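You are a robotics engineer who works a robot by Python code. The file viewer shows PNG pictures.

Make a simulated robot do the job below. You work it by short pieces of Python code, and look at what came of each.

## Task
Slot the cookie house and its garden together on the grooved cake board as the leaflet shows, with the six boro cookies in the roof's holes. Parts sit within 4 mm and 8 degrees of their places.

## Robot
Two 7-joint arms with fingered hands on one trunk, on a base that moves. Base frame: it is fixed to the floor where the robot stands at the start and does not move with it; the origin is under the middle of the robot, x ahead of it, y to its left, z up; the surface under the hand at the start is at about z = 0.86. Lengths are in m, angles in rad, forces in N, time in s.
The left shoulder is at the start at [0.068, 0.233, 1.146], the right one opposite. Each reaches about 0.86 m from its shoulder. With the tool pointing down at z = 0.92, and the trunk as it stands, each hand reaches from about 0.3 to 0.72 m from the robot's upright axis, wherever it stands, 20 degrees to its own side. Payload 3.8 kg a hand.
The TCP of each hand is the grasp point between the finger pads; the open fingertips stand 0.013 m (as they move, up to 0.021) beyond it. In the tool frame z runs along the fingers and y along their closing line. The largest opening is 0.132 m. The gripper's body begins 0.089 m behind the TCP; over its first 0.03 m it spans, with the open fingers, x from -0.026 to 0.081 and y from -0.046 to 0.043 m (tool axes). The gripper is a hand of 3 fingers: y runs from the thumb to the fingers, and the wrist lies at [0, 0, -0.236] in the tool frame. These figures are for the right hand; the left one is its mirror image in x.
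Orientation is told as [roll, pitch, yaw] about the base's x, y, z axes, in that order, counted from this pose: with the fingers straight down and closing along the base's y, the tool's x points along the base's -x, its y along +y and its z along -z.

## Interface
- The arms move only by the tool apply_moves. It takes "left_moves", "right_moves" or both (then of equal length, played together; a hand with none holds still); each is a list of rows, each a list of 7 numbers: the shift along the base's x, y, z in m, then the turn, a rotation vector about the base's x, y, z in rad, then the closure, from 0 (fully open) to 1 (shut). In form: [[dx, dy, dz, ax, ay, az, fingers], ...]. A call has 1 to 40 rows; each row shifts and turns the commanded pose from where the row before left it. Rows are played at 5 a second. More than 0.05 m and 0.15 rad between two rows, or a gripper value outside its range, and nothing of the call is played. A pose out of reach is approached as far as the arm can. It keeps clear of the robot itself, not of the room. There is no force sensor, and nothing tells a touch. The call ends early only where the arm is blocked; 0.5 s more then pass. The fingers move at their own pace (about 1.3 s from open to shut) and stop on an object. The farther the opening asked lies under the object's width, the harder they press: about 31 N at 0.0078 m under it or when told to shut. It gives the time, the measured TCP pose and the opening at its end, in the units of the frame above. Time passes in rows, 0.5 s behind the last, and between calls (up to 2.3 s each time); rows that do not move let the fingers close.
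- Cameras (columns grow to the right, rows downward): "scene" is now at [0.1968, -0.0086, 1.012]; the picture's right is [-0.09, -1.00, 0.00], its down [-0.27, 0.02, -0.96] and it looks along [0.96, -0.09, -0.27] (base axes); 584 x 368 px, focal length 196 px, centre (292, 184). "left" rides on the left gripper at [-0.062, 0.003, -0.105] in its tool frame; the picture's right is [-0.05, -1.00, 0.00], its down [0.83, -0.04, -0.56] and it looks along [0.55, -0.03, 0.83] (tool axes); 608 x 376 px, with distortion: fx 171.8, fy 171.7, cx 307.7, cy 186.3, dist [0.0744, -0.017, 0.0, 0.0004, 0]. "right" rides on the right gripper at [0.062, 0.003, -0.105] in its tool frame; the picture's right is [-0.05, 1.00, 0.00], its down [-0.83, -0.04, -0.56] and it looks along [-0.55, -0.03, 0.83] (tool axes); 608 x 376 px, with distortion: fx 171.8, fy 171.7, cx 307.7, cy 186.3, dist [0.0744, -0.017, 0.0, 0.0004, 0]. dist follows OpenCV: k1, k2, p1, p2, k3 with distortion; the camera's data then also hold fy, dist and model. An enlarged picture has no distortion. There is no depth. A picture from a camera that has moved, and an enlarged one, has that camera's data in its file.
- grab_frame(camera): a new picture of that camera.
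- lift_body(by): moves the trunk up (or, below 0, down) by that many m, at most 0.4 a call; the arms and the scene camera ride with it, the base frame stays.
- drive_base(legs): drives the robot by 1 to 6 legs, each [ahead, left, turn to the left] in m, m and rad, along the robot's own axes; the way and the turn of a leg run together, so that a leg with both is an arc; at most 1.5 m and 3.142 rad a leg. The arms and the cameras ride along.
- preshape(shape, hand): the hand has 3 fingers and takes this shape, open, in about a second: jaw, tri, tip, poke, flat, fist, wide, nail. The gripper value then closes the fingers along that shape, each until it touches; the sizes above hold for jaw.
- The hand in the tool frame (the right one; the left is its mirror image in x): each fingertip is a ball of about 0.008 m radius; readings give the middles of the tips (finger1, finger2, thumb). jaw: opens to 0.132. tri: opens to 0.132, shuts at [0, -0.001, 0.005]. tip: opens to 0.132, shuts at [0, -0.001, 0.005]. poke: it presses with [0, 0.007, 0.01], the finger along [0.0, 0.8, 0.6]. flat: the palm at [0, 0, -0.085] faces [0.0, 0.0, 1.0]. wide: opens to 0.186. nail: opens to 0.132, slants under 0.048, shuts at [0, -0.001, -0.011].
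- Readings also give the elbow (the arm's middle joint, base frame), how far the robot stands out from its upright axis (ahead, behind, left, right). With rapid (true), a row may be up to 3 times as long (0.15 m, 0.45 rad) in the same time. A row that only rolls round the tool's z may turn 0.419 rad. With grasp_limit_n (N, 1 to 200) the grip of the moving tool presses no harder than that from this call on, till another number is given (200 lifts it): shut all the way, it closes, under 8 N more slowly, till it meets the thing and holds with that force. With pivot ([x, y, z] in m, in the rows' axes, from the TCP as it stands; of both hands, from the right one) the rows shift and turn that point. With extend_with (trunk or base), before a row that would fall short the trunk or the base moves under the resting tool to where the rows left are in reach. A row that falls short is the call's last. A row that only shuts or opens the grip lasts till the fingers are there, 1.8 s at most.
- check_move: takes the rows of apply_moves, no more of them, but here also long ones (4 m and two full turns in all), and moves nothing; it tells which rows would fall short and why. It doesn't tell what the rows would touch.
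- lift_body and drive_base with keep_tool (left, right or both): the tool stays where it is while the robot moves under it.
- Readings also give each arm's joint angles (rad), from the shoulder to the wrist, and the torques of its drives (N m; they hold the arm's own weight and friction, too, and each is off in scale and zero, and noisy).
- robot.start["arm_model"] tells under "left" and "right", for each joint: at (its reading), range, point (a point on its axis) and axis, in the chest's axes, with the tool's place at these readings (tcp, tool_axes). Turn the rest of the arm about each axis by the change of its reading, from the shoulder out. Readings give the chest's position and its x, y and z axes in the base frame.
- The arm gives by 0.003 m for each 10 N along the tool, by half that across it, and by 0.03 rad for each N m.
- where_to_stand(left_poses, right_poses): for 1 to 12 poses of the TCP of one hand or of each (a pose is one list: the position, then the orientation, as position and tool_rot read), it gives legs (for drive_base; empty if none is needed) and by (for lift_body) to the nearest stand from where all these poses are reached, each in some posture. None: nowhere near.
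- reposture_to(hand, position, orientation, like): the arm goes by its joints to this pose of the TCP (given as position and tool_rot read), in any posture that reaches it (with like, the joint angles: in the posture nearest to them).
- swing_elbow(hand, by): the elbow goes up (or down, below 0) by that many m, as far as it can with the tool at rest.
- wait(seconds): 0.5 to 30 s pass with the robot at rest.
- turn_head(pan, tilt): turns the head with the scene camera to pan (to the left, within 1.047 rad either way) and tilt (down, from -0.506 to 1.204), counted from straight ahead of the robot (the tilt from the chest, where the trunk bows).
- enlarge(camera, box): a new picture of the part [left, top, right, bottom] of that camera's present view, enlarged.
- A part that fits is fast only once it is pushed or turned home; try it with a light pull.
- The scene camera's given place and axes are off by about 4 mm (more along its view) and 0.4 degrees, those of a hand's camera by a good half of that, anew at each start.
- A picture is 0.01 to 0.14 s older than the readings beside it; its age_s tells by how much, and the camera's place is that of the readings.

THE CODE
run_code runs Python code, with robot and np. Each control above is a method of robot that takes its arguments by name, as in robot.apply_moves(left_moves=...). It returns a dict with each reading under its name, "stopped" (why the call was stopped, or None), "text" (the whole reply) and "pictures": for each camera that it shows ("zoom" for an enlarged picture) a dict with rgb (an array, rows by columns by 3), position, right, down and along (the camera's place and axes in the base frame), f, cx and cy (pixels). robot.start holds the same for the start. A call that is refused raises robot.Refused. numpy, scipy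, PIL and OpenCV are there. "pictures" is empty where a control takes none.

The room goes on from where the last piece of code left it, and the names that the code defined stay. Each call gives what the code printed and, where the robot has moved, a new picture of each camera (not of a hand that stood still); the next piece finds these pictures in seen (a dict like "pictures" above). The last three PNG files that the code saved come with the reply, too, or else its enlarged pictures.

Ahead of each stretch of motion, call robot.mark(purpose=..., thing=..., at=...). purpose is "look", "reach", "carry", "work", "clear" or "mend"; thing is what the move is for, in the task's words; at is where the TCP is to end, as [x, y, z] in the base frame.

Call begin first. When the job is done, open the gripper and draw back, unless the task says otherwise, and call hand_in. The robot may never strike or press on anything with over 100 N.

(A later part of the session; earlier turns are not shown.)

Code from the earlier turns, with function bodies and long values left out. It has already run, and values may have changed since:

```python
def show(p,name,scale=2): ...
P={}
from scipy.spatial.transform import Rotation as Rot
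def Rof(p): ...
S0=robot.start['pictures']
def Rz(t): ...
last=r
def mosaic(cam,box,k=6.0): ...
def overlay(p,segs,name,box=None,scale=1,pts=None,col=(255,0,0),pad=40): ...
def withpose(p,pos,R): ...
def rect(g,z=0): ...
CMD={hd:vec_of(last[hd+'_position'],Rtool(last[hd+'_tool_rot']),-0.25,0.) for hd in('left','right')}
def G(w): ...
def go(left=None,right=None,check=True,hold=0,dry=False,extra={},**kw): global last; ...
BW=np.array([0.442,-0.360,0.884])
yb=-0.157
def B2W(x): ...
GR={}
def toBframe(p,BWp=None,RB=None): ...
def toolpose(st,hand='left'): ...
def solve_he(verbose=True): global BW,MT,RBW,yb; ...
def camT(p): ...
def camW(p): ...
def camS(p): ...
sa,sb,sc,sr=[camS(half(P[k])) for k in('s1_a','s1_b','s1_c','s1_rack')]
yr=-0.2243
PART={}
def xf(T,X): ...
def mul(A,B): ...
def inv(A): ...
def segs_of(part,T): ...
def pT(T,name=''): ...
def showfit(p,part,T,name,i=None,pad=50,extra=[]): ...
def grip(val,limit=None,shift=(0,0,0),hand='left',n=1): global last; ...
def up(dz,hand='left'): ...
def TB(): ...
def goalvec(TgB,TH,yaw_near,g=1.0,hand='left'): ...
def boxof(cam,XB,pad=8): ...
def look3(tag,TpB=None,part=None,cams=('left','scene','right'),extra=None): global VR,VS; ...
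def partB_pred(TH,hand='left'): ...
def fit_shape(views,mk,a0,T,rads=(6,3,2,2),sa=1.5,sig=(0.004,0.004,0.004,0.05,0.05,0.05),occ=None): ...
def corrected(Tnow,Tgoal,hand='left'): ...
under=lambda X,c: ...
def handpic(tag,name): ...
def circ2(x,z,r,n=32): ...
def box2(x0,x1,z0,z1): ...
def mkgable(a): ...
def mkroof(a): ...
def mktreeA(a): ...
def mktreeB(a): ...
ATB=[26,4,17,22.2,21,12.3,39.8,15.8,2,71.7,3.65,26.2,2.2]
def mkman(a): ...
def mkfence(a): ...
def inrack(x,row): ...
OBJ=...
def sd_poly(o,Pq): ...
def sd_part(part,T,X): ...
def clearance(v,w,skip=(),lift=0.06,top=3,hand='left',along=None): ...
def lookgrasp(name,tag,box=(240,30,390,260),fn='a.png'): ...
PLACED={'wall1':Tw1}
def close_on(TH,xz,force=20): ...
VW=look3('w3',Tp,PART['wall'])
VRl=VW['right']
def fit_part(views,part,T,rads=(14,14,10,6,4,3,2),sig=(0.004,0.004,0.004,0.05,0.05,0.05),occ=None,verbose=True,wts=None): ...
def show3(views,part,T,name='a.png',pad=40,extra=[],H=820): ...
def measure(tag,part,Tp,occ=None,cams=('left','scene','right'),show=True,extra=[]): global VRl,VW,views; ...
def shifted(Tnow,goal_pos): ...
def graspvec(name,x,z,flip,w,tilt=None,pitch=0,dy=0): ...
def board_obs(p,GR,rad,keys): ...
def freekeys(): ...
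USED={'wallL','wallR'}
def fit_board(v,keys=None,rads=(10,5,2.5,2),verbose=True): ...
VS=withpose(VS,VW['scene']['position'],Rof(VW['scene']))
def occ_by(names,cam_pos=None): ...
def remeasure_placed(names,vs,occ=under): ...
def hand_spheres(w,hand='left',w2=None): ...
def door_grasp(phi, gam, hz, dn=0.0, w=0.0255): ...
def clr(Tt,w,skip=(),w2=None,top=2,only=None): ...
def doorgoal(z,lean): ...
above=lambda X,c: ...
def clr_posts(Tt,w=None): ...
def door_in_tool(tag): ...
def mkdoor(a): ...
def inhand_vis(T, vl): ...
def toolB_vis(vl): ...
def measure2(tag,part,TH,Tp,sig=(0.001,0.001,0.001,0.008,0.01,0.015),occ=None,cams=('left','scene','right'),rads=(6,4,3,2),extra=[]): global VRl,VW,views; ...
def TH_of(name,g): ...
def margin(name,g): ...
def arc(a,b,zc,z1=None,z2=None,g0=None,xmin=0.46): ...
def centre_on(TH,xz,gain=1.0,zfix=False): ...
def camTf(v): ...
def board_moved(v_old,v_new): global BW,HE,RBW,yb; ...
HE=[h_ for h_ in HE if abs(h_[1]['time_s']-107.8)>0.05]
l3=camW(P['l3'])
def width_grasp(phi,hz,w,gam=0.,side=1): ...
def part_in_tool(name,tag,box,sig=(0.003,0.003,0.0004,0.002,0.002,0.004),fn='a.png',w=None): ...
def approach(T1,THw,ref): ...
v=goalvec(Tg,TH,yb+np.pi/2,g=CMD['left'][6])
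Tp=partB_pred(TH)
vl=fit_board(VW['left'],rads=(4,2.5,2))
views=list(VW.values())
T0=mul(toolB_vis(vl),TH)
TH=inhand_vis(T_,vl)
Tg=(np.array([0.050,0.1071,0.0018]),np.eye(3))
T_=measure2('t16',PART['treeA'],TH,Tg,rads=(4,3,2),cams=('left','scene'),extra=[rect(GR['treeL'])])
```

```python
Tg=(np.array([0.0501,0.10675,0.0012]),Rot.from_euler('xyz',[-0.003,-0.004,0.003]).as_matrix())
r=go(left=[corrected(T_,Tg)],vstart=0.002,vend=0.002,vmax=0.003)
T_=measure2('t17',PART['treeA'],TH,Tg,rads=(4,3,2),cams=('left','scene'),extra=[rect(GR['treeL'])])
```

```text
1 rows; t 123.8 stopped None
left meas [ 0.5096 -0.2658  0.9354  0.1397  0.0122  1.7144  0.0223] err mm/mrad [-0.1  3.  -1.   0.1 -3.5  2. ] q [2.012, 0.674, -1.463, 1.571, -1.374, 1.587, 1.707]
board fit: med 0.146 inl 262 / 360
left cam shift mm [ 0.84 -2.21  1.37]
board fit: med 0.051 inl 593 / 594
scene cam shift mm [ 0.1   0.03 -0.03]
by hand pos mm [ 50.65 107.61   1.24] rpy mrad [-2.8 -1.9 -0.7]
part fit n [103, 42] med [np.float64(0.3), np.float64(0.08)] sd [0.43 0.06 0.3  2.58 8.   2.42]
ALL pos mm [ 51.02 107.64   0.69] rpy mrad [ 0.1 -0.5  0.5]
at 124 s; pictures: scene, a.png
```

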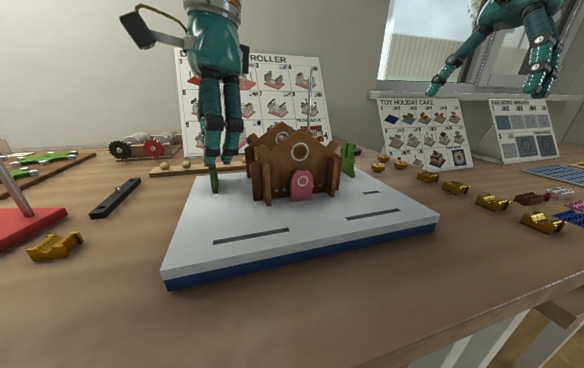

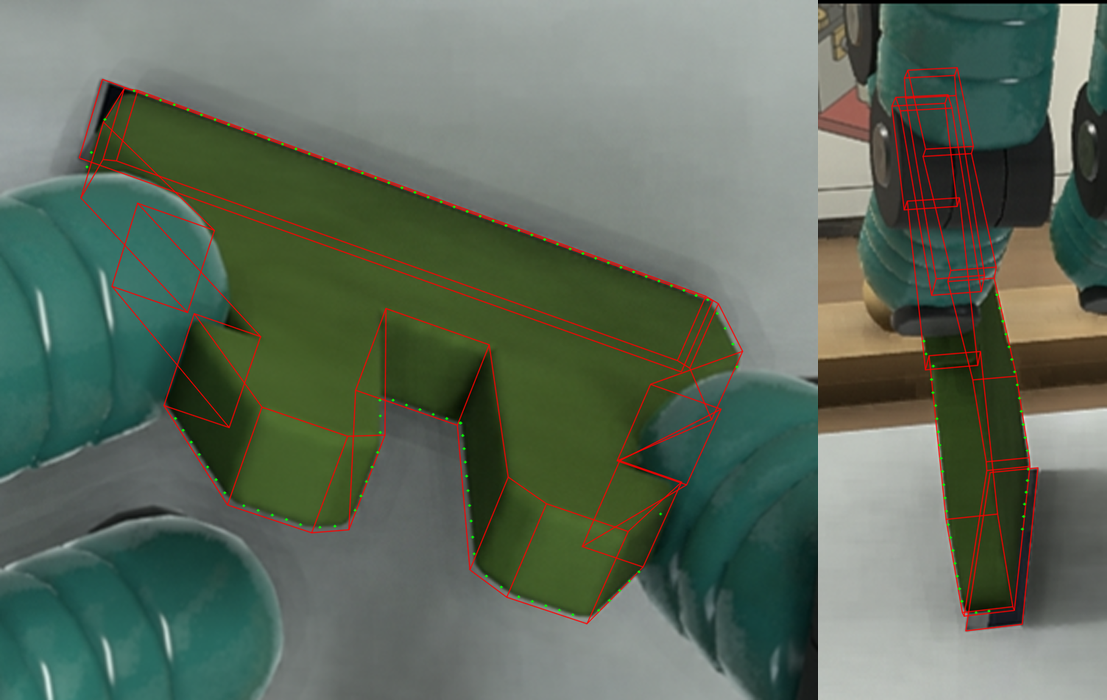

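```python
r=go(left=[shifted(T_,[0.0505,0.1072,0.0000]),shifted(T_,[0.0503,0.1070,-0.0028])],vstart=0.0008,vend=0.0012,vmax=0.0012,blend=0.0003)
T_=measure2('t18',PART['treeA'],TH,(np.array([0.05,0.107,-0.003]),np.eye(3)),rads=(10,6,4,3,2),sig=(0.002,0.002,0.003,0.04,0.03,0.02),cams=('left','scene'),extra=[rect(GR['treeL'])],occ=under)
```

```text
4 rows; t 125.1 stopped None
left meas [ 0.5092 -0.2674  0.933   0.1377  0.0119  1.7144  0.0234] err mm/mrad [ 0.3  1.9  0.1 -1.9 -3.8  2. ] q [2.007, 0.67, -1.466, 1.573, -1.379, 1.581, 1.71]
board fit: med 0.143 inl 333 / 450
left cam shift mm [ 0.07 -1.61 -0.17]
board fit: med 0.057 inl 593 / 594
scene cam shift mm [-0.04 -0.03 -0.01]
by hand pos mm [ 49.76 106.72  -2.77] rpy mrad [-3.2 -2.4 -0.5]
part fit n [60, 30] med [np.float64(0.31), np.float64(0.18)] sd [0.31 0.14 0.63 6.51 6.22 3.55]
ALL pos mm [ 50.1  106.89  -2.21] rpy mrad [ -1.8 -13.5   1.6]
at 125 s; pictures: scene, left, a.png
```

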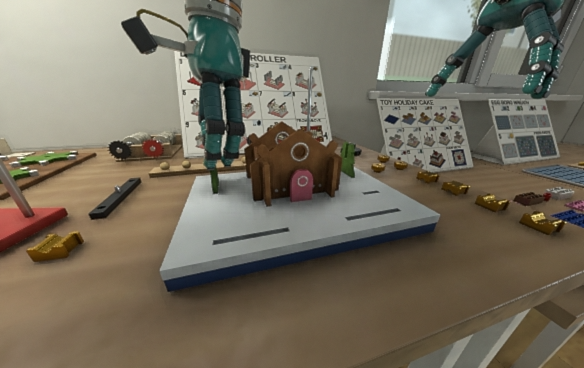

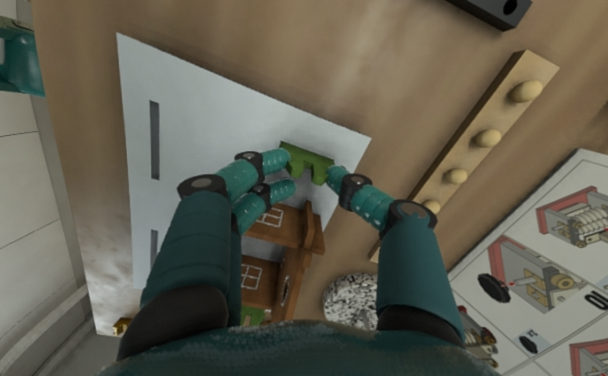

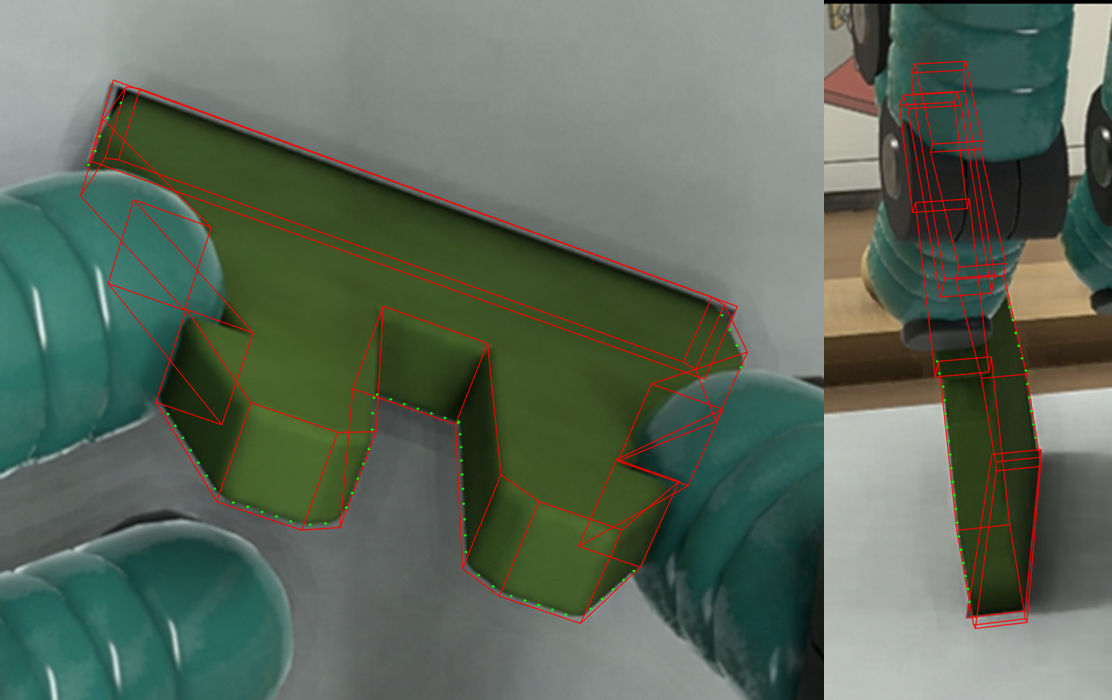

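```python
r=go(left=[shifted(T_,[0.0501,0.1069,-0.0102])],vstart=0.002,vend=0.002,vmax=0.003)
robot.mark(purpose='clear',thing='second tree half with the slot on top',at=[float(x) for x in up(0.04)[:3]])
r=grip(G(0.038))
T_=measure2('t19',PART['treeA'],TH,(np.array([0.05,0.107,-0.01]),np.eye(3)),rads=(10,6,4,3,2),sig=(0.002,0.002,0.003,0.06,0.03,0.02),cams=('left','scene'),extra=[rect(GR['treeL'])],occ=under)
PLACED['treeA2']=T_;OBJ['treeA2']=('treeA',mul(TB(),T_))
vs=[sa,sc];
ATB2,Tb=fit_shape([sa,l3],mktreeB,ATB,OBJ['treeB1'][1],rads=(8,5,3,2),occ=above,sig=(0.002,0.002,0.0003,0.002,0.002,0.004),sa=1.0);pT(Tb);pT(OBJ['treeB1'][1])
ATB3,Tb2=fit_shape([sc,camW(P['d1'])],mktreeB,ATB,OBJ['treeB2'][1],rads=(8,5,3,2),occ=above,sig=(0.002,0.002,0.0003,0.002,0.002,0.004),sa=1.0);pT(Tb2);pT(OBJ['treeB2'][1])
show3([sc,camW(P['d1'])],mktreeB(ATB3),Tb2,'b.png',H=600)
```

```text
3 rows; t 126.1 stopped None
left meas [ 0.51   -0.2682  0.9254  0.1377  0.0119  1.7144  0.0236] err mm/mrad [ 1.1  1.1  0.5 -1.9 -3.8  2. ] q [1.997, 0.665, -1.471, 1.573, -1.389, 1.571, 1.71]
t 127.2 stopped None
left meas [ 0.5093 -0.2678  0.9249  0.1397  0.0122  1.7144  0.0369] err mm/mrad [ 0.4  1.5 -0.   0.1 -3.5  2. ] q [1.995, 0.665, -1.473, 1.574, -1.389, 1.569, 1.712]
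[[-0.0128, 0.028, 0.0065], [0.0126, 0.0259, 0.0052], [0.0005, -0.0279, 0.0045]]
board fit: med 0.118 inl 299 / 407
left cam shift mm [ 0.28 -1.11 -0.41]
board fit: med 0.051 inl 586 / 588
scene cam shift mm [-0.    0.02 -0.02]
by hand pos mm [ 49.98 106.7  -11.05] rpy mrad [-2.7 -1.2 -0.9]
part fit n [71, 17] med [np.float64(0.32), np.float64(0.09)] sd [0.26 0.18 0.58 6.78 4.91 4.54]
ALL pos mm [ 50.25 106.86  -8.77] rpy mrad [-2.  -1.7 12.2]
shape n [45, 31] med 0.16 
 a [26.03  4.02 16.14 21.67 21.3  12.22 39.6  16.15  1.8  71.64  3.96 26.47  2.2 ] 
 sd [0.92 0.98 0.56 0.45 0.37 0.4  0.41 0.26 0.22 0.38 0.27 0.39 1.  ]
 pos mm [437.46 312.49 866.98] rpy mrad [   0.9   -0.  -191.6]
 pos mm [438.04 311.64 867.  ] rpy mrad [   0.     0.  -224.3]
shape n [34, 41] med 0.12 
 a [25.77  3.89 16.27 21.43 21.15 11.97 39.48 16.05  2.1  70.79  3.65 26.2   2.2 ] 
 sd [0.73 1.   0.24 0.7  0.18 0.26 0.62 0.17 0.32 0.68 1.   1.   1.  ]
 pos mm [581.58 240.11 866.9 ] rpy mrad [  -0.1   -0.1 -220. ]
 pos mm [580.48 239.14 867.  ] rpy mrad [   0.     0.  -224.3]
at 127 s; pictures: scene, left, a.png, b.png
```

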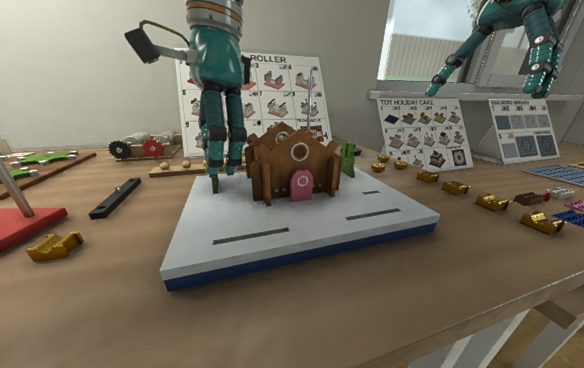

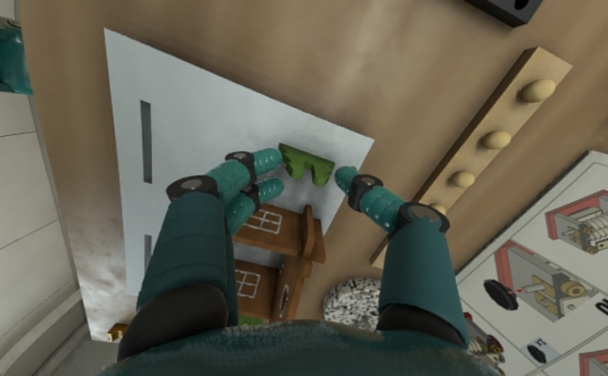

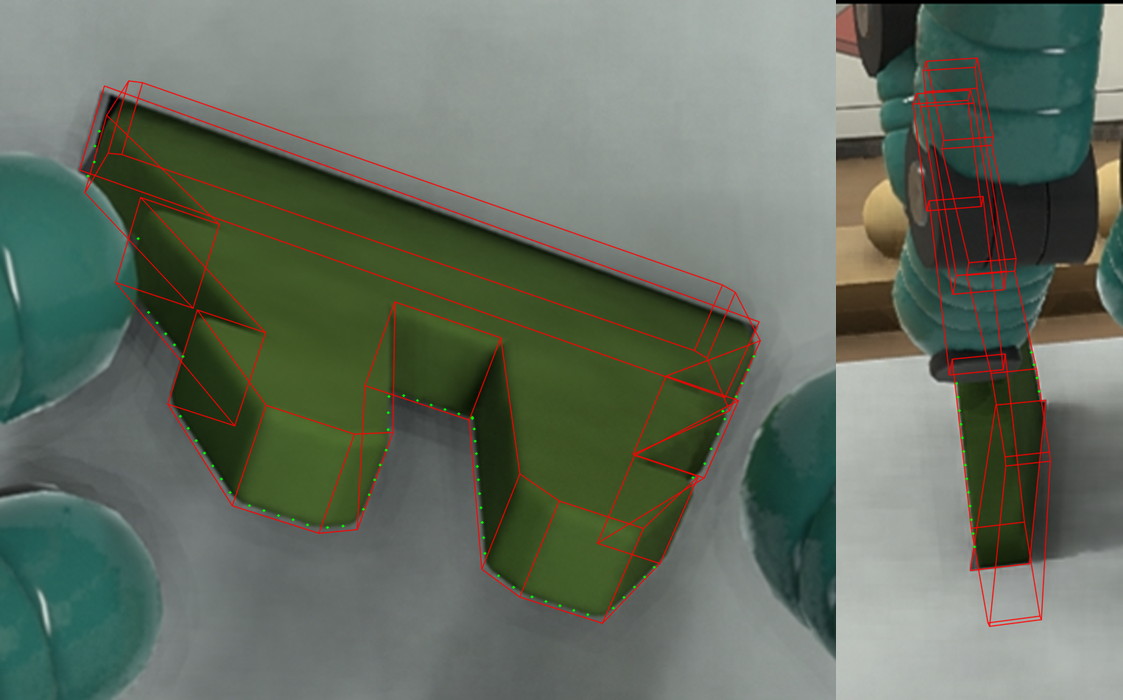

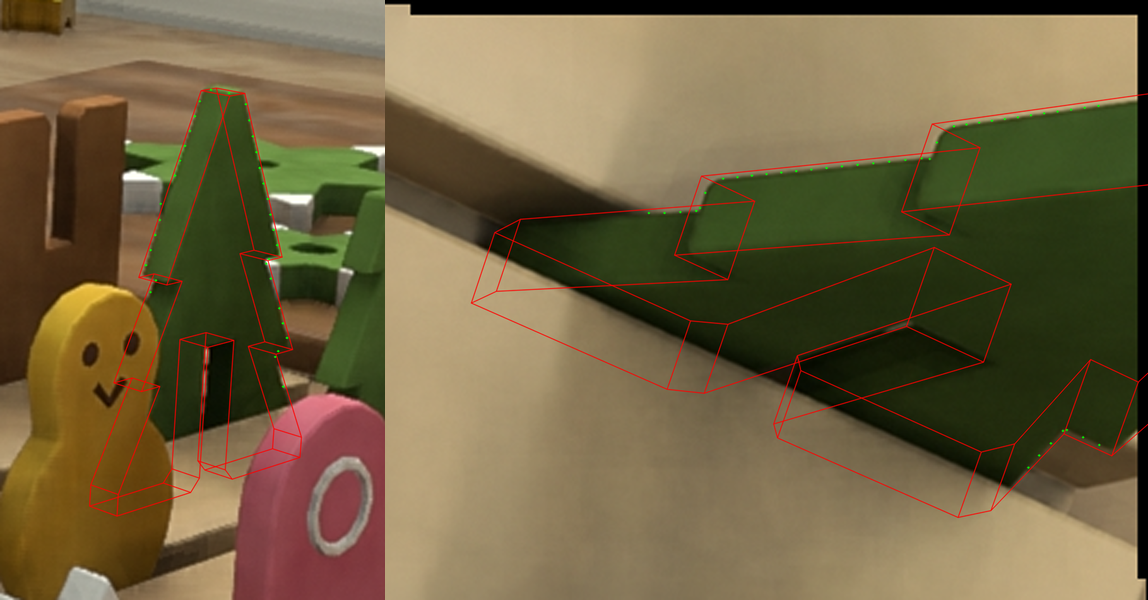

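```python
ATB=[25.9,4,16.1,21.7,21.2,11.9,39.7,16.0,1.95,71.6,3.7,26.4,2.2];PART['treeB']=mktreeB(ATB)
OBJ['treeB2']=('treeB',(np.array([0.5813,0.2398,0.8670]),Rz(yr)));OBJ['treeB1']=('treeB',(np.array([0.4378,0.3120,0.8670]),Rz(yr)))
g=graspvec('treeB2',0,52,0,0.017);print(g,margin('treeB2',g),clearance(g,0.017,skip=['treeB2']))
robot.mark(purpose='reach',thing='first tree half with the slot at the bottom',at=[float(x) for x in g[:3]])
a=up(0.025);wp=arc(a,g,1.03,1.01,1.01)
r=go(left=[a]+wp,vstart=0.004,vend=0.005,blend=[0.005,0.035,0.035,0.035,0.035])
TH=lookgrasp('treeB2','t20',box=(260,80,370,230));print('plate at tip level',xf(TH,[0.0,0,0.052])*1000)
def survey(tag,names,cams=('scene','right'),fn='b.png'):
    global VW,VRl
    VW=look3(tag,None,None,cams,extra=[[0.05,0.107,0.125],[0.05,-0.107,0.125],[0.09,0,0.12],[-0.03,0,0.12]]);VRl=VW.get('right',VRl);vs=list(VW.values())
    for n in names:
        k=OBJ[n][0];T=fit_part(vs,PART[k],PLACED[n],rads=(12,8,5,3,2),occ=under,sig=(0.001,0.001,0.002,0.05,0.02,0.01));pT(T,n);PLACED[n]=T;OBJ[n]=(k,mul(TB(),T))
    show(vs[0],fn,0.8);return vs
vs=survey('t21',['treeA1','treeA2'])
```

```text
[ 0.5813  0.2398  0.9235  0.0556 -0.0127 -0.2243  0.8712] [-1.3 -1.3  9.5] [(48.1, 'fence2'), (60.9, 'man'), (107.6, 'roof1')]
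21 rows; t 131.9 stopped None
left meas [ 0.5805  0.2411  0.922   0.0561 -0.0148 -0.2229  0.0174] err mm/mrad [-0.8  1.3 -1.5  0.5 -2.1  1.4] q [1.452, 1.871, -1.328, 1.686, -1.365, 1.337, -1.375]
part fit n [180] med [np.float64(0.32)] sd [0.25 0.05 0.95 1.24 7.16 2.46]
pred pos mm [-0.96 -4.28 54.85] rpy mrad [ 3083.6    -1.9 -3140.2]
seen pos mm [-0.96 -5.92 55.63] rpy mrad [3075.1   -2.8 3116. ]
plate at tip level [-1.0173 -2.4579  3.7444]
board fit: med 0.045 inl 593 / 595
scene cam shift mm [ 0.4  -0.02  2.99]
board fit: med 0.039 inl 273 / 273
right cam shift mm [-0.44 -1.38  1.35]
part fit n [46, 62] med [np.float64(0.21), np.float64(0.19)] sd [0.21 0.39 0.17 8.34 5.21 9.75]
treeA1 pos mm [  50.23 -107.09   -9.8 ] rpy mrad [ 3.3 -1.6  3.4]
part fit n [63, 46] med [np.float64(0.12), np.float64(0.38)] sd [ 0.8   0.16  0.26  3.8  16.35  3.04]
treeA2 pos mm [ 50.58 106.97  -9.82] rpy mrad [ 0.4 -2.4 10.1]
at 132 s; pictures: scene, left, a.png, b.png
```

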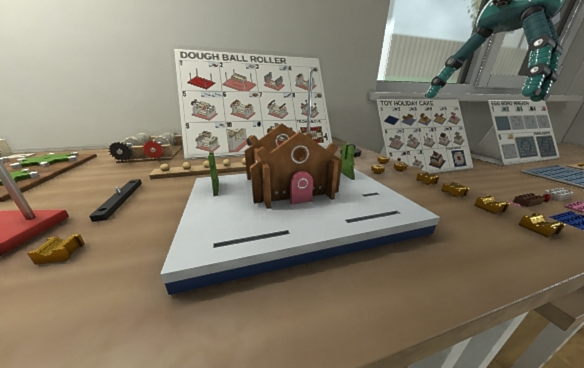

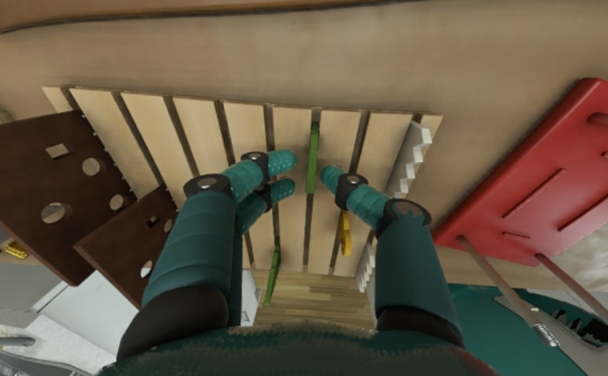

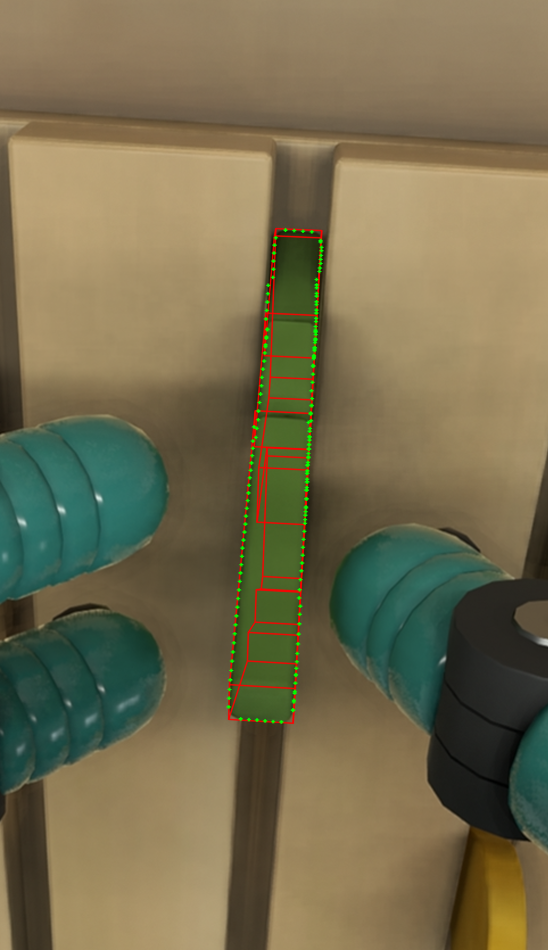

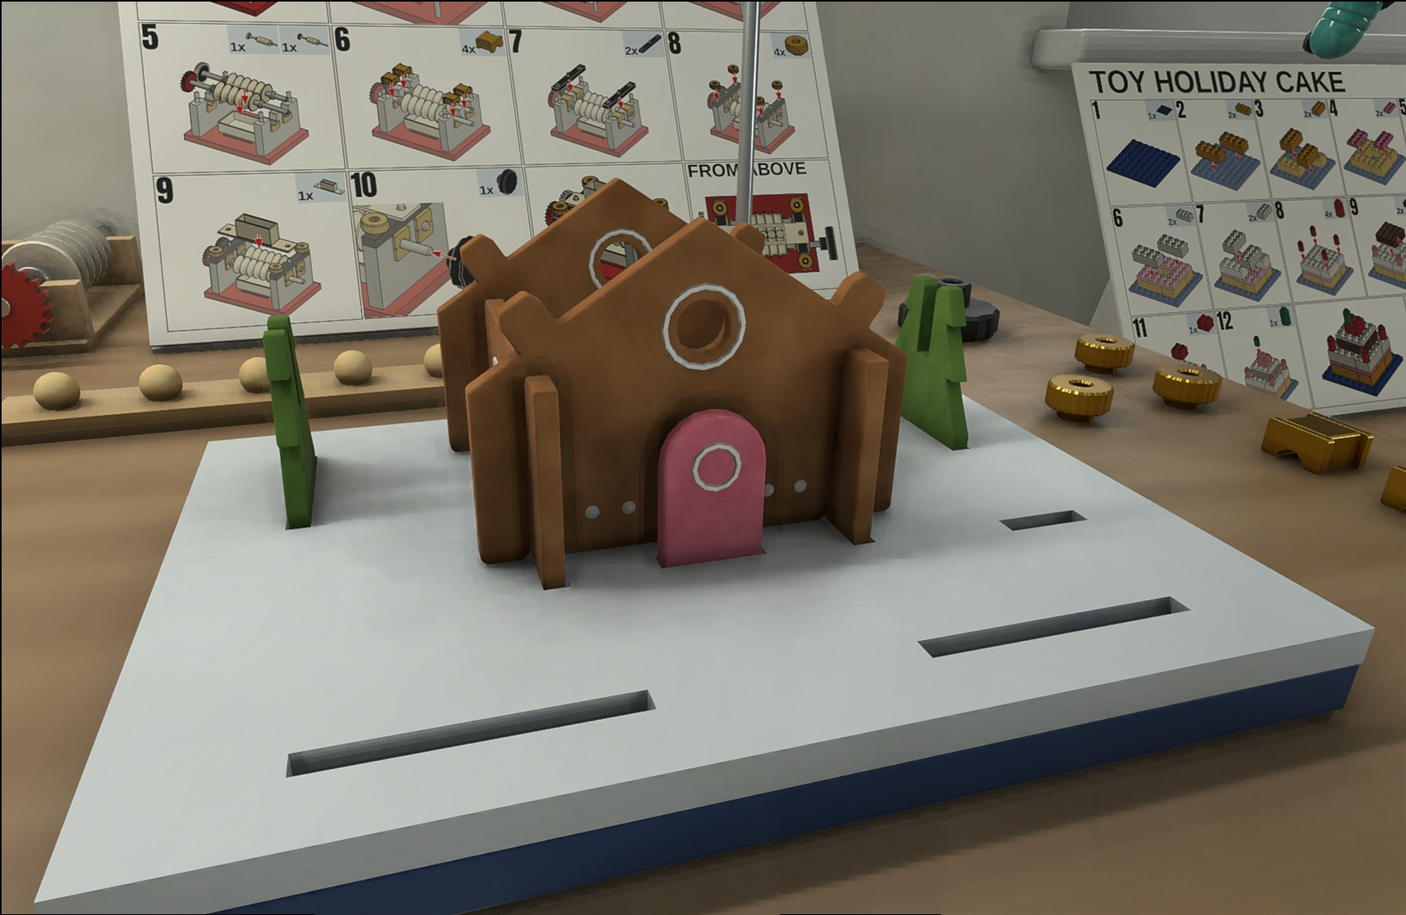

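```python
v=centre_on(TH,(0,52),0.7);r=grip(G(0.012),8,shift=v[:3]-CMD['left'][:3])
r=grip(1.0,8,n=2)
robot.mark(purpose='carry',thing='first tree half with the slot at the bottom',at=[float(x) for x in B2W([0.05,0.107,0.068])])
r=go(left=[up(0.022)],vstart=0.003,vend=0.008,vmax=0.01);print(r['left_fingertips'])
P['t22']=mosaic('left',[260,80,370,230]);v_=camT(P['t22'])
T0=(TH[0]+[0.7,1.6e3*0+1.8,0]*np.array([1e-3,1e-3,1e-3]),TH[1])
TH=fit_part([v_],PART['treeB'],T0,sig=(0.002,0.002,0.001,0.1,0.02,0.05),rads=(20,14,10,6,3,2));pT(T0);pT(TH)
print(xf(inv(TH),np.array(r['left_fingertips']))*1000)
showfit(v_,PART['treeB'],TH,'a.png',0,pad=150)
```

```text
t 132.6 stopped None
left meas [ 0.5815  0.2393  0.9224  0.0561 -0.0148 -0.2229  0.0131] err mm/mrad [-0.2  1.1 -1.   0.5 -2.1  1.4] q [1.452, 1.866, -1.326, 1.686, -1.367, 1.339, -1.37]
[[-0.0123, 0.0144, 0.0046], [0.0117, 0.0136, 0.0053], [0.0, -0.0157, 0.0045]]
t 134.0 stopped None
left meas [ 0.5814  0.2393  0.9223  0.0561 -0.0148 -0.2229  0.0029] err mm/mrad [-0.3  1.1 -1.1  0.5 -2.1  1.4] q [1.452, 1.866, -1.326, 1.686, -1.367, 1.339, -1.37]
[[-0.0131, 0.0086, 0.0051], [0.0118, 0.0086, 0.0044], [-0.0004, -0.0101, 0.004]]
3 rows; t 135.0 stopped None
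left meas [ 0.5812  0.2396  0.9445  0.0559 -0.0157 -0.2229  0.0029] err mm/mrad [-0.5  1.4 -0.9  0.3 -3.1  1.4] q [1.44, 1.899, -1.223, 1.689, -1.349, 1.414, -1.377]
[[-0.0131, 0.0086, 0.0051], [0.0118, 0.0086, 0.0044], [-0.0004, -0.0101, 0.004]]
part fit n [108] med [np.float64(0.17)] sd [ 0.29  0.06  1.33  1.61 10.36  3.2 ]
 pos mm [-0.26 -4.12 55.63] rpy mrad [3075.1   -2.8 3116. ]
 pos mm [ 2.04 -3.95 55.44] rpy mrad [ 3063.9   -17.3 -3119.7]
[[ 13.9871   8.9107  51.4392]
 [-10.9154   8.3464  51.6652]
 [  1.6822 -10.0745  50.8518]]
at 135 s; pictures: scene, left, a.png
```

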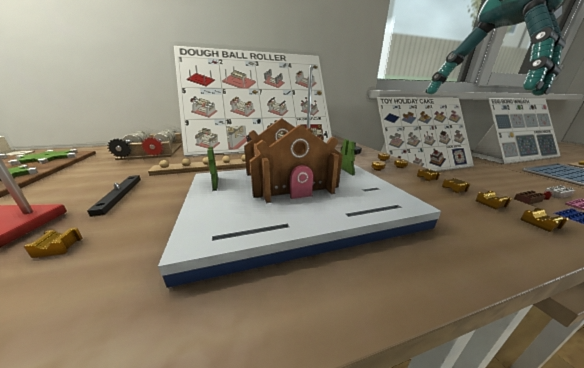

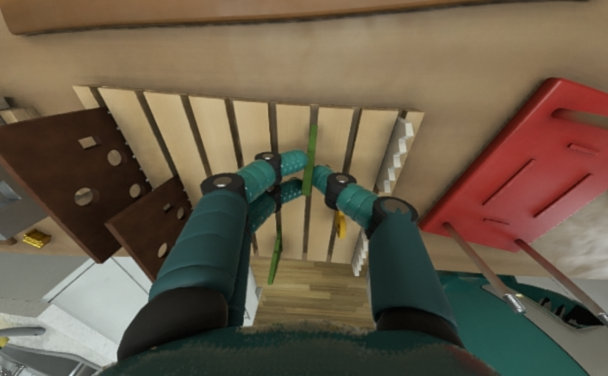

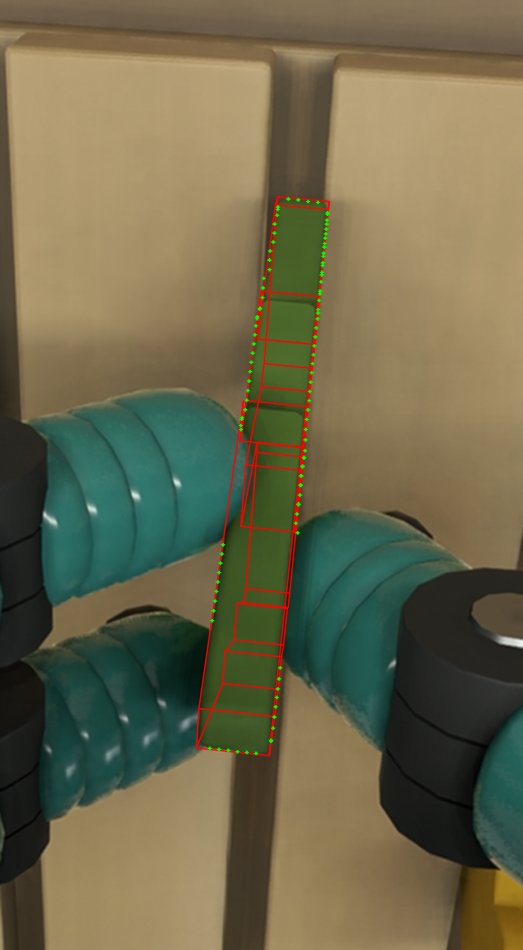

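```python
del OBJ['treeB2']
Tg=(np.array([0.0505,0.107,0.059]),Rz(np.pi/2))
v=goalvec(Tg,TH,yb+np.pi/2);print(v,clearance(v,0.004,lift=0.1))
r=go(left=arc(CMD['left'],v,1.07,1.05,1.05),vstart=0.008,vend=0.005,blend=0.04);print(r['left_fingertips'])
Tp=partB_pred(TH);pT(Tp)
T_=measure('t23',PART['treeB'],Tp)
```

```text
[ 0.5089 -0.2624  0.9989  0.0295  0.0739  1.432   1.    ] [(47.4, 'treeA2'), (59.0, 'gable1'), (65.8, 'wall1')]
18 rows; t 139.1 stopped None
left meas [ 0.5068 -0.2612  0.9987  0.0301  0.0776  1.4318  0.0029] err mm/mrad [-2.1  1.2 -0.2  0.6  3.6 -0.2] q [2.058, 0.789, -1.349, 1.602, -1.255, 1.623, 1.382]
[[-0.0122, 0.0073, 0.0051], [0.0118, 0.0086, 0.0044], [-0.0004, -0.0101, 0.004]]
 pos mm [ 48.04 107.81  58.79] rpy mrad [   3.7    0.  1570.6]
board fit: med 0.078 inl 299 / 370
left cam shift mm [ 0.69 -2.24 -0.89]
board fit: med 0.021 inl 116 / 116
scene cam shift mm [ 0.85 -0.    0.89]
board fit: med 0.051 inl 271 / 271
right cam shift mm [-0.19 -1.42  1.03]
part fit n [38, 52] med [np.float64(0.35), np.float64(0.11)] sd [ 0.26  0.22  0.32  5.42 12.64  7.67]
others pos mm [ 48.52 107.69  56.67] rpy mrad [   7.6   15.8 1545.5]
part fit n [125, 46, 50] med [np.float64(0.59), np.float64(0.82), np.float64(0.35)] sd [0.26 0.16 0.24 2.65 8.59 6.67]
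ALL pos mm [ 48.57 107.87  57.47] rpy mrad [   8.5    2.9 1551.2]
at 139 s; pictures: scene, left, a.png
```

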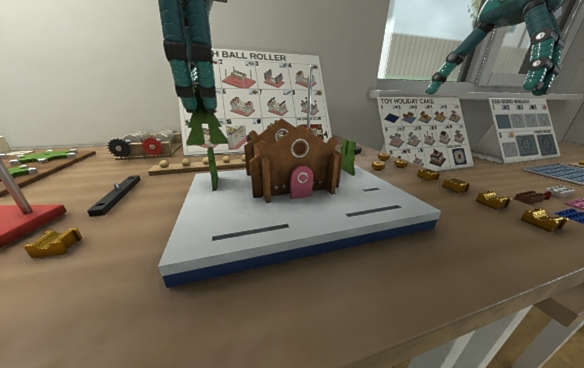

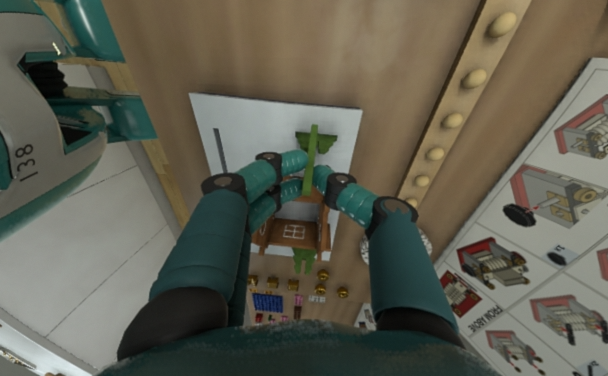

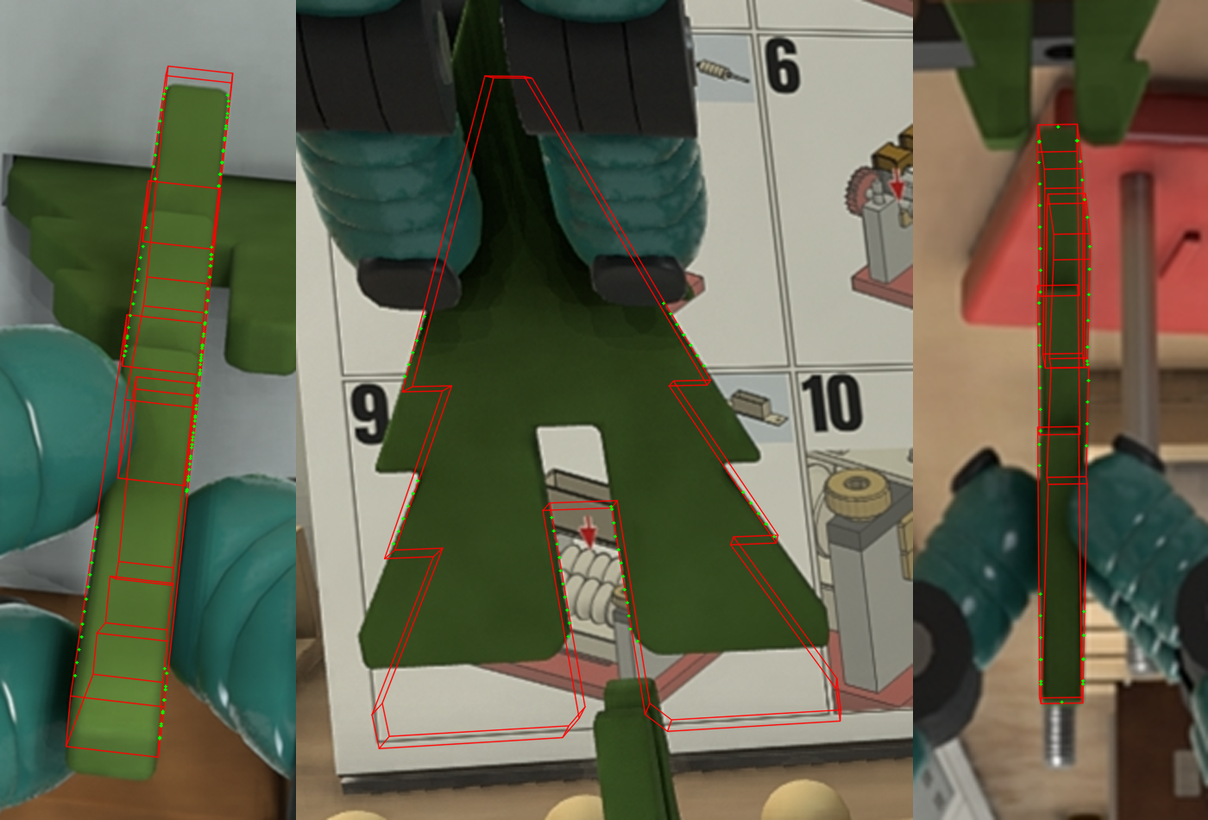

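```python
import inspect
p=P['t23scene']
for t in ['t21','t22','t23']:
    if t+'scene' in P:
        q=toBframe(camS(P[t+'scene']),BW,RBW);print(t,(q['position']*1000).round(1),np.round(q['along'],4))
print('VS',(VS['position']*1000).round(1),np.round(VS['along'],4))
q=toBframe(camS(p),BW,RBW);v=withpose(p,q['position'],Rof(q))
v=fit_board(v,rads=(25,14,7,3,2));print((v['position']*1000).round(1),np.round(v['along'],4))
overlay(v,[rect(GR[k]) for k in GR],'a.png',box='auto',scale=None)
```

```text
t21 [-231.4   77.3  123.5] [ 0.8748 -0.266  -0.4049]
t23 [-232.    77.3  116.2] [ 0.8748 -0.2659 -0.405 ]
VS [-230.8   76.6  124.2] [ 0.8752 -0.2668 -0.4036]
board fit: med 0.05 inl 593 / 594
[-232.3   76.5  116. ] [ 0.8745 -0.2667 -0.405 ]
at 139 s; pictures: a.png
```

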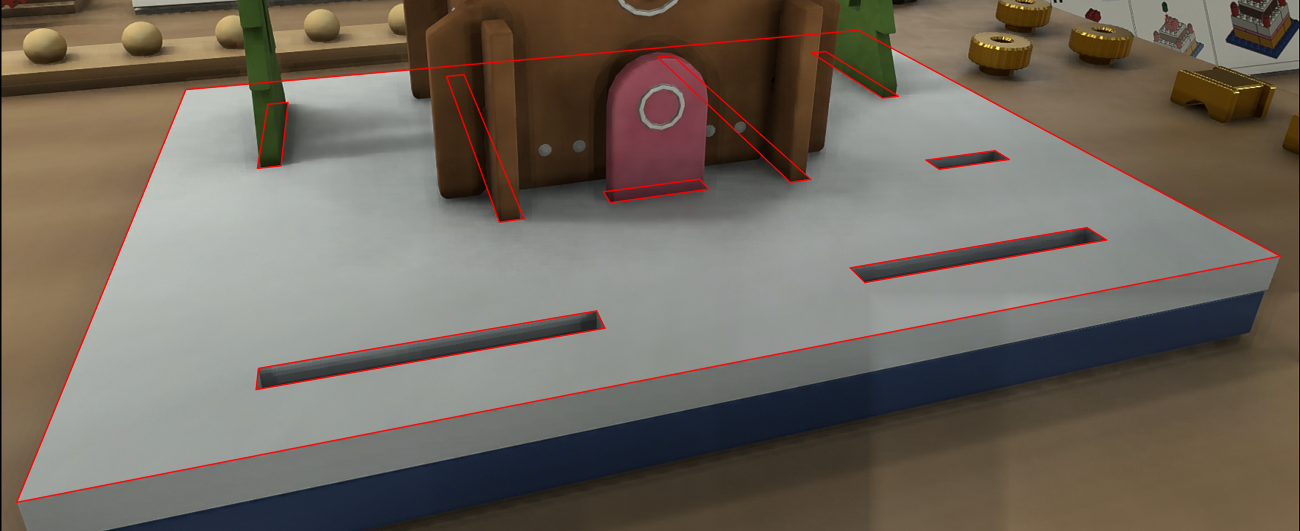

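```python
VS=withpose(VS,v['position'],Rof(v))
HE.pop()
def scene_pred():
    t=robot.enlarge(camera='scene',box=[200.,150.,300.,213.])['pictures']['zoom'];t=dict(t);t['cam']='scene'
    q=toBframe(camS(t),BW,RBW);return withpose(S0['scene'],q['position'],Rof(q))
def predB(cam):
    if cam=='scene': return scene_pred()
    t,R=toolpose(last,cam);q=withpose(S0[cam],t+R@MT[cam][0],MT[cam][1]@R.T);return toBframe(q,BW,RBW)
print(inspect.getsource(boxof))
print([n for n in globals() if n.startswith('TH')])
pT(partB_pred(TH),'pred')
```

```text
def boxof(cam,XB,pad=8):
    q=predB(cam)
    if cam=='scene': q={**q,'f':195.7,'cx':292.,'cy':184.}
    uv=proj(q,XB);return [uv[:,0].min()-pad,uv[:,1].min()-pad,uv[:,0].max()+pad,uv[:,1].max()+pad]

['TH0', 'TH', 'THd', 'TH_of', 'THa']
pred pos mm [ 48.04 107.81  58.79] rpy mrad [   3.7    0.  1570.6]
at 139 s; pictures: none, as the robot has not moved
```

```python
T=measure2('t24',PART['treeB'],TH,partB_pred(TH),occ=None,rads=(8,5,3,2),extra=segs_of(PART['treeA'],PLACED['treeA2'][1]) if isinstance(PLACED['treeA2'][0],str) else [])
print(PLACED['treeA2']);print(ATB, PART['treeB']['o'], PART['treeA']['o'])
```

```text
board fit: med 0.078 inl 299 / 370
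left cam shift mm [ 0.67 -2.24 -0.89]
board fit: med 0.052 inl 592 / 594
scene cam shift mm [-0.25 -0.84 -0.17]
board fit: med 0.05 inl 273 / 273
right cam shift mm [-0.2  -1.42  1.04]
by hand pos mm [ 48.51 106.3   57.63] rpy mrad [   4.3   -4.5 1569. ]
part fit n [141, 131, 49] med [np.float64(0.56), np.float64(0.29), np.float64(0.45)] sd [0.06 0.14 0.06 2.44 2.85 6.37]
ALL pos mm [ 48.71 108.14  57.61] rpy mrad [   6.6   -1.4 1556.3]
(array([ 0.0506,  0.107 , -0.0098]), array([[ 0.9999, -0.0101, -0.0024],
       [ 0.0101,  0.9999, -0.0005],
       [ 0.0024,  0.0004,  1.    ]]))
[25.9, 4, 16.1, 21.7, 21.2, 11.9, 39.7, 16.0, 1.95, 71.6, 3.7, 26.4, 2.2] [[ 0.0037  0.0264]
 [ 0.0037  0.0022]
 [ 0.0059  0.    ]
 [ 0.0259  0.    ]
 [ 0.0259  0.004 ]
 [ 0.0161  0.0217]
 [ 0.0212  0.0217]
 [ 0.0119  0.0397]
 [ 0.016   0.0397]
 [ 0.0019  0.0716]
 [-0.0019  0.0716]
 [-0.016   0.0397]
 [-0.0119  0.0397]
 [-0.0212  0.0217]
 [-0.0161  0.0217]
 [-0.0259  0.004 ]
 [-0.0259  0.    ]
 [-0.0059  0.    ]
 [-0.0037  0.0022]
 [-0.0037  0.0264]] [[ 0.0248  0.    ]
 [ 0.0258  0.001 ]
 [ 0.0258  0.0138]
 [ 0.0158  0.0317]
 [ 0.0211  0.0317]
 [ 0.0114  0.0503]
 [ 0.0155  0.0503]
 [ 0.0106  0.0618]
 [ 0.0058  0.0618]
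 [ 0.0036  0.0597]
 [ 0.0036  0.0358]
 [-0.0036  0.0358]
 [-0.0036  0.0597]
 [-0.0058  0.0618]
 [-0.0106  0.0618]
 [-0.0155  0.0503]
 [-0.0114  0.0503]
 [-0.0211  0.0317]
 [-0.0158  0.0317]
 [-0.0258  0.0138]
 [-0.0258  0.001 ]
 [-0.0248  0.    ]]
at 139 s; pictures: a.png
```

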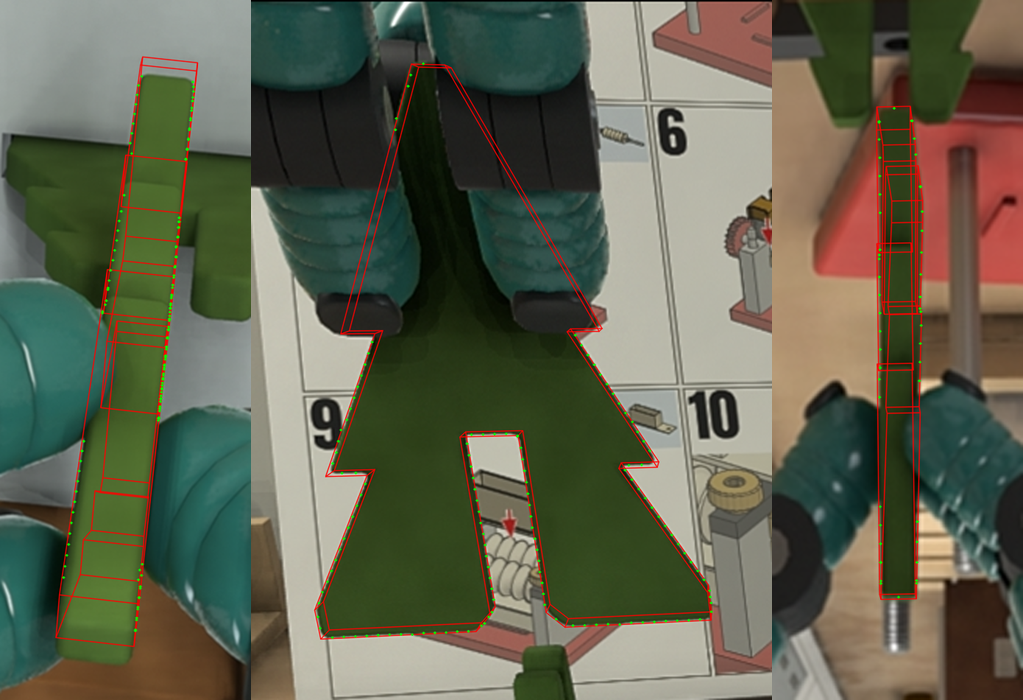

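```python
robot.mark(purpose='carry',thing='tree half with the slot at the bottom (left tree)',at=[0.509,-0.263,0.952])
Rg=Rz(np.pi/2+0.008)
w1=corrected(T,(np.array([0.0506,0.1070,0.0545]),Rg));w2=corrected(T,(np.array([0.0506,0.1070,0.030]),Rg))
print(w1,w2)
go(left=[w1,w2],blend=0.002,vstart=0.004,vmax=0.008,vend=0.004,acc=0.003)
TH=inhand_vis(T,VW['left'])
T=measure2('t25',PART['treeB'],TH,(np.array([0.0506,0.1070,0.030]),Rg),rads=(8,5,3,2),extra=segs_of(PART['treeA'],PLACED['treeA2']))
```

```text
[ 0.5102 -0.2636  0.9958  0.0254  0.0683  1.4545  1.    ] [ 0.5102 -0.2636  0.9713  0.0254  0.0683  1.4545  1.    ]
5 rows; t 140.4 stopped None
left meas [ 0.5087 -0.2619  0.9705  0.0228  0.0728  1.4525  0.0029] err mm/mrad [-1.5  1.7 -0.8 -2.7  4.5 -1.9] q [2.018, 0.782, -1.372, 1.621, -1.299, 1.574, 1.408]
board fit: med 0.125 inl 266 / 372
left cam shift mm [ 0.9  -2.69  0.45]
board fit: med 0.059 inl 593 / 593
scene cam shift mm [-0.32 -0.8  -0.22]
board fit: med 0.053 inl 273 / 273
right cam shift mm [-0.51 -1.3   0.87]
by hand pos mm [ 51.63 107.22  30.66] rpy mrad [  -1.4    2.2 1578.9]
part fit n [158, 113, 31] med [np.float64(0.44), np.float64(0.29), np.float64(0.46)] sd [0.07 0.09 0.07 2.03 2.85 4.85]
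ALL pos mm [ 51.67 107.26  30.53] rpy mrad [  -2.     0.7 1583. ]
at 140 s; pictures: scene, left, a.png
```

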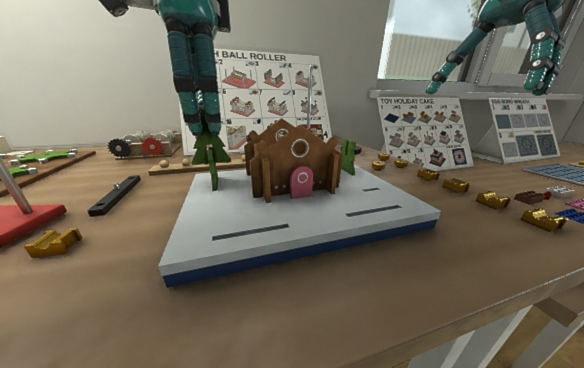

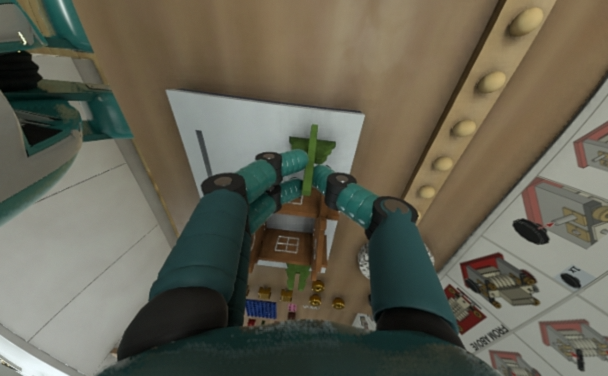

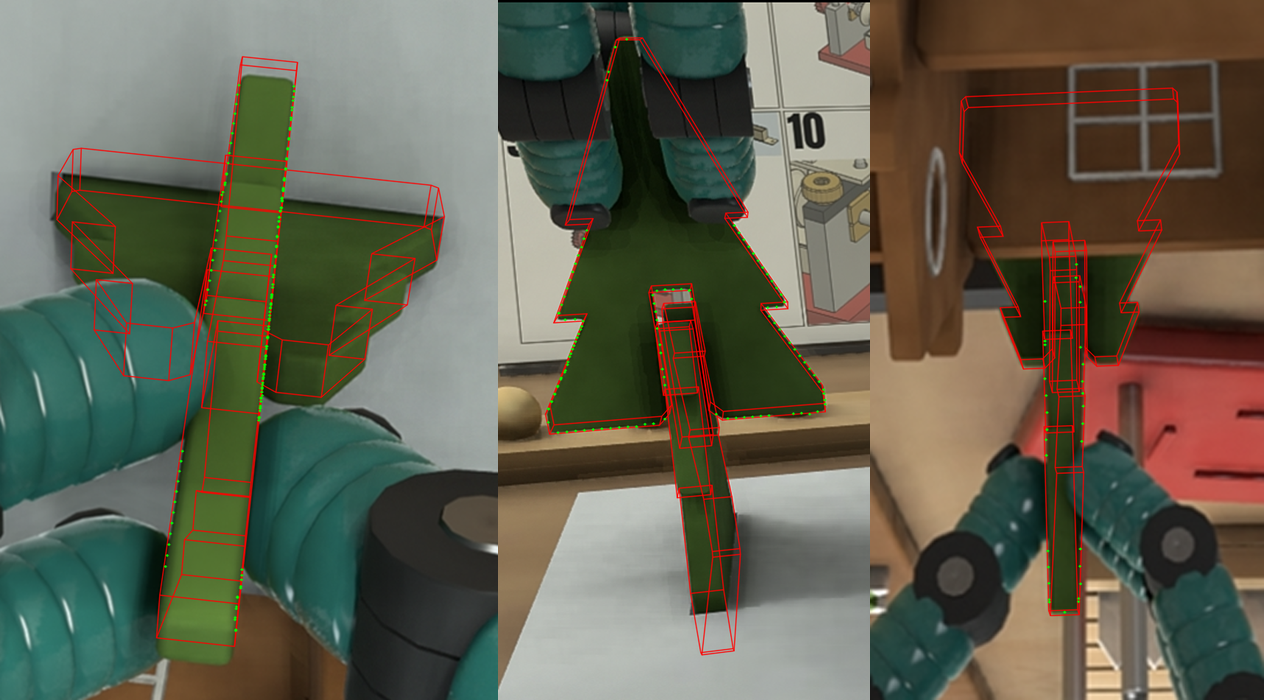

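```python
TH=inhand_vis(T,VW['left'])
v=VW['right']
segs=[np.array([[0.035,0.107,z/1000],[0.075,0.107,z/1000]]) for z in (52,60,65,70,75)]
overlay(v,segs,'a.png',box='auto',scale=None,pad=60)
```

```text
at 140 s; pictures: a.png
```

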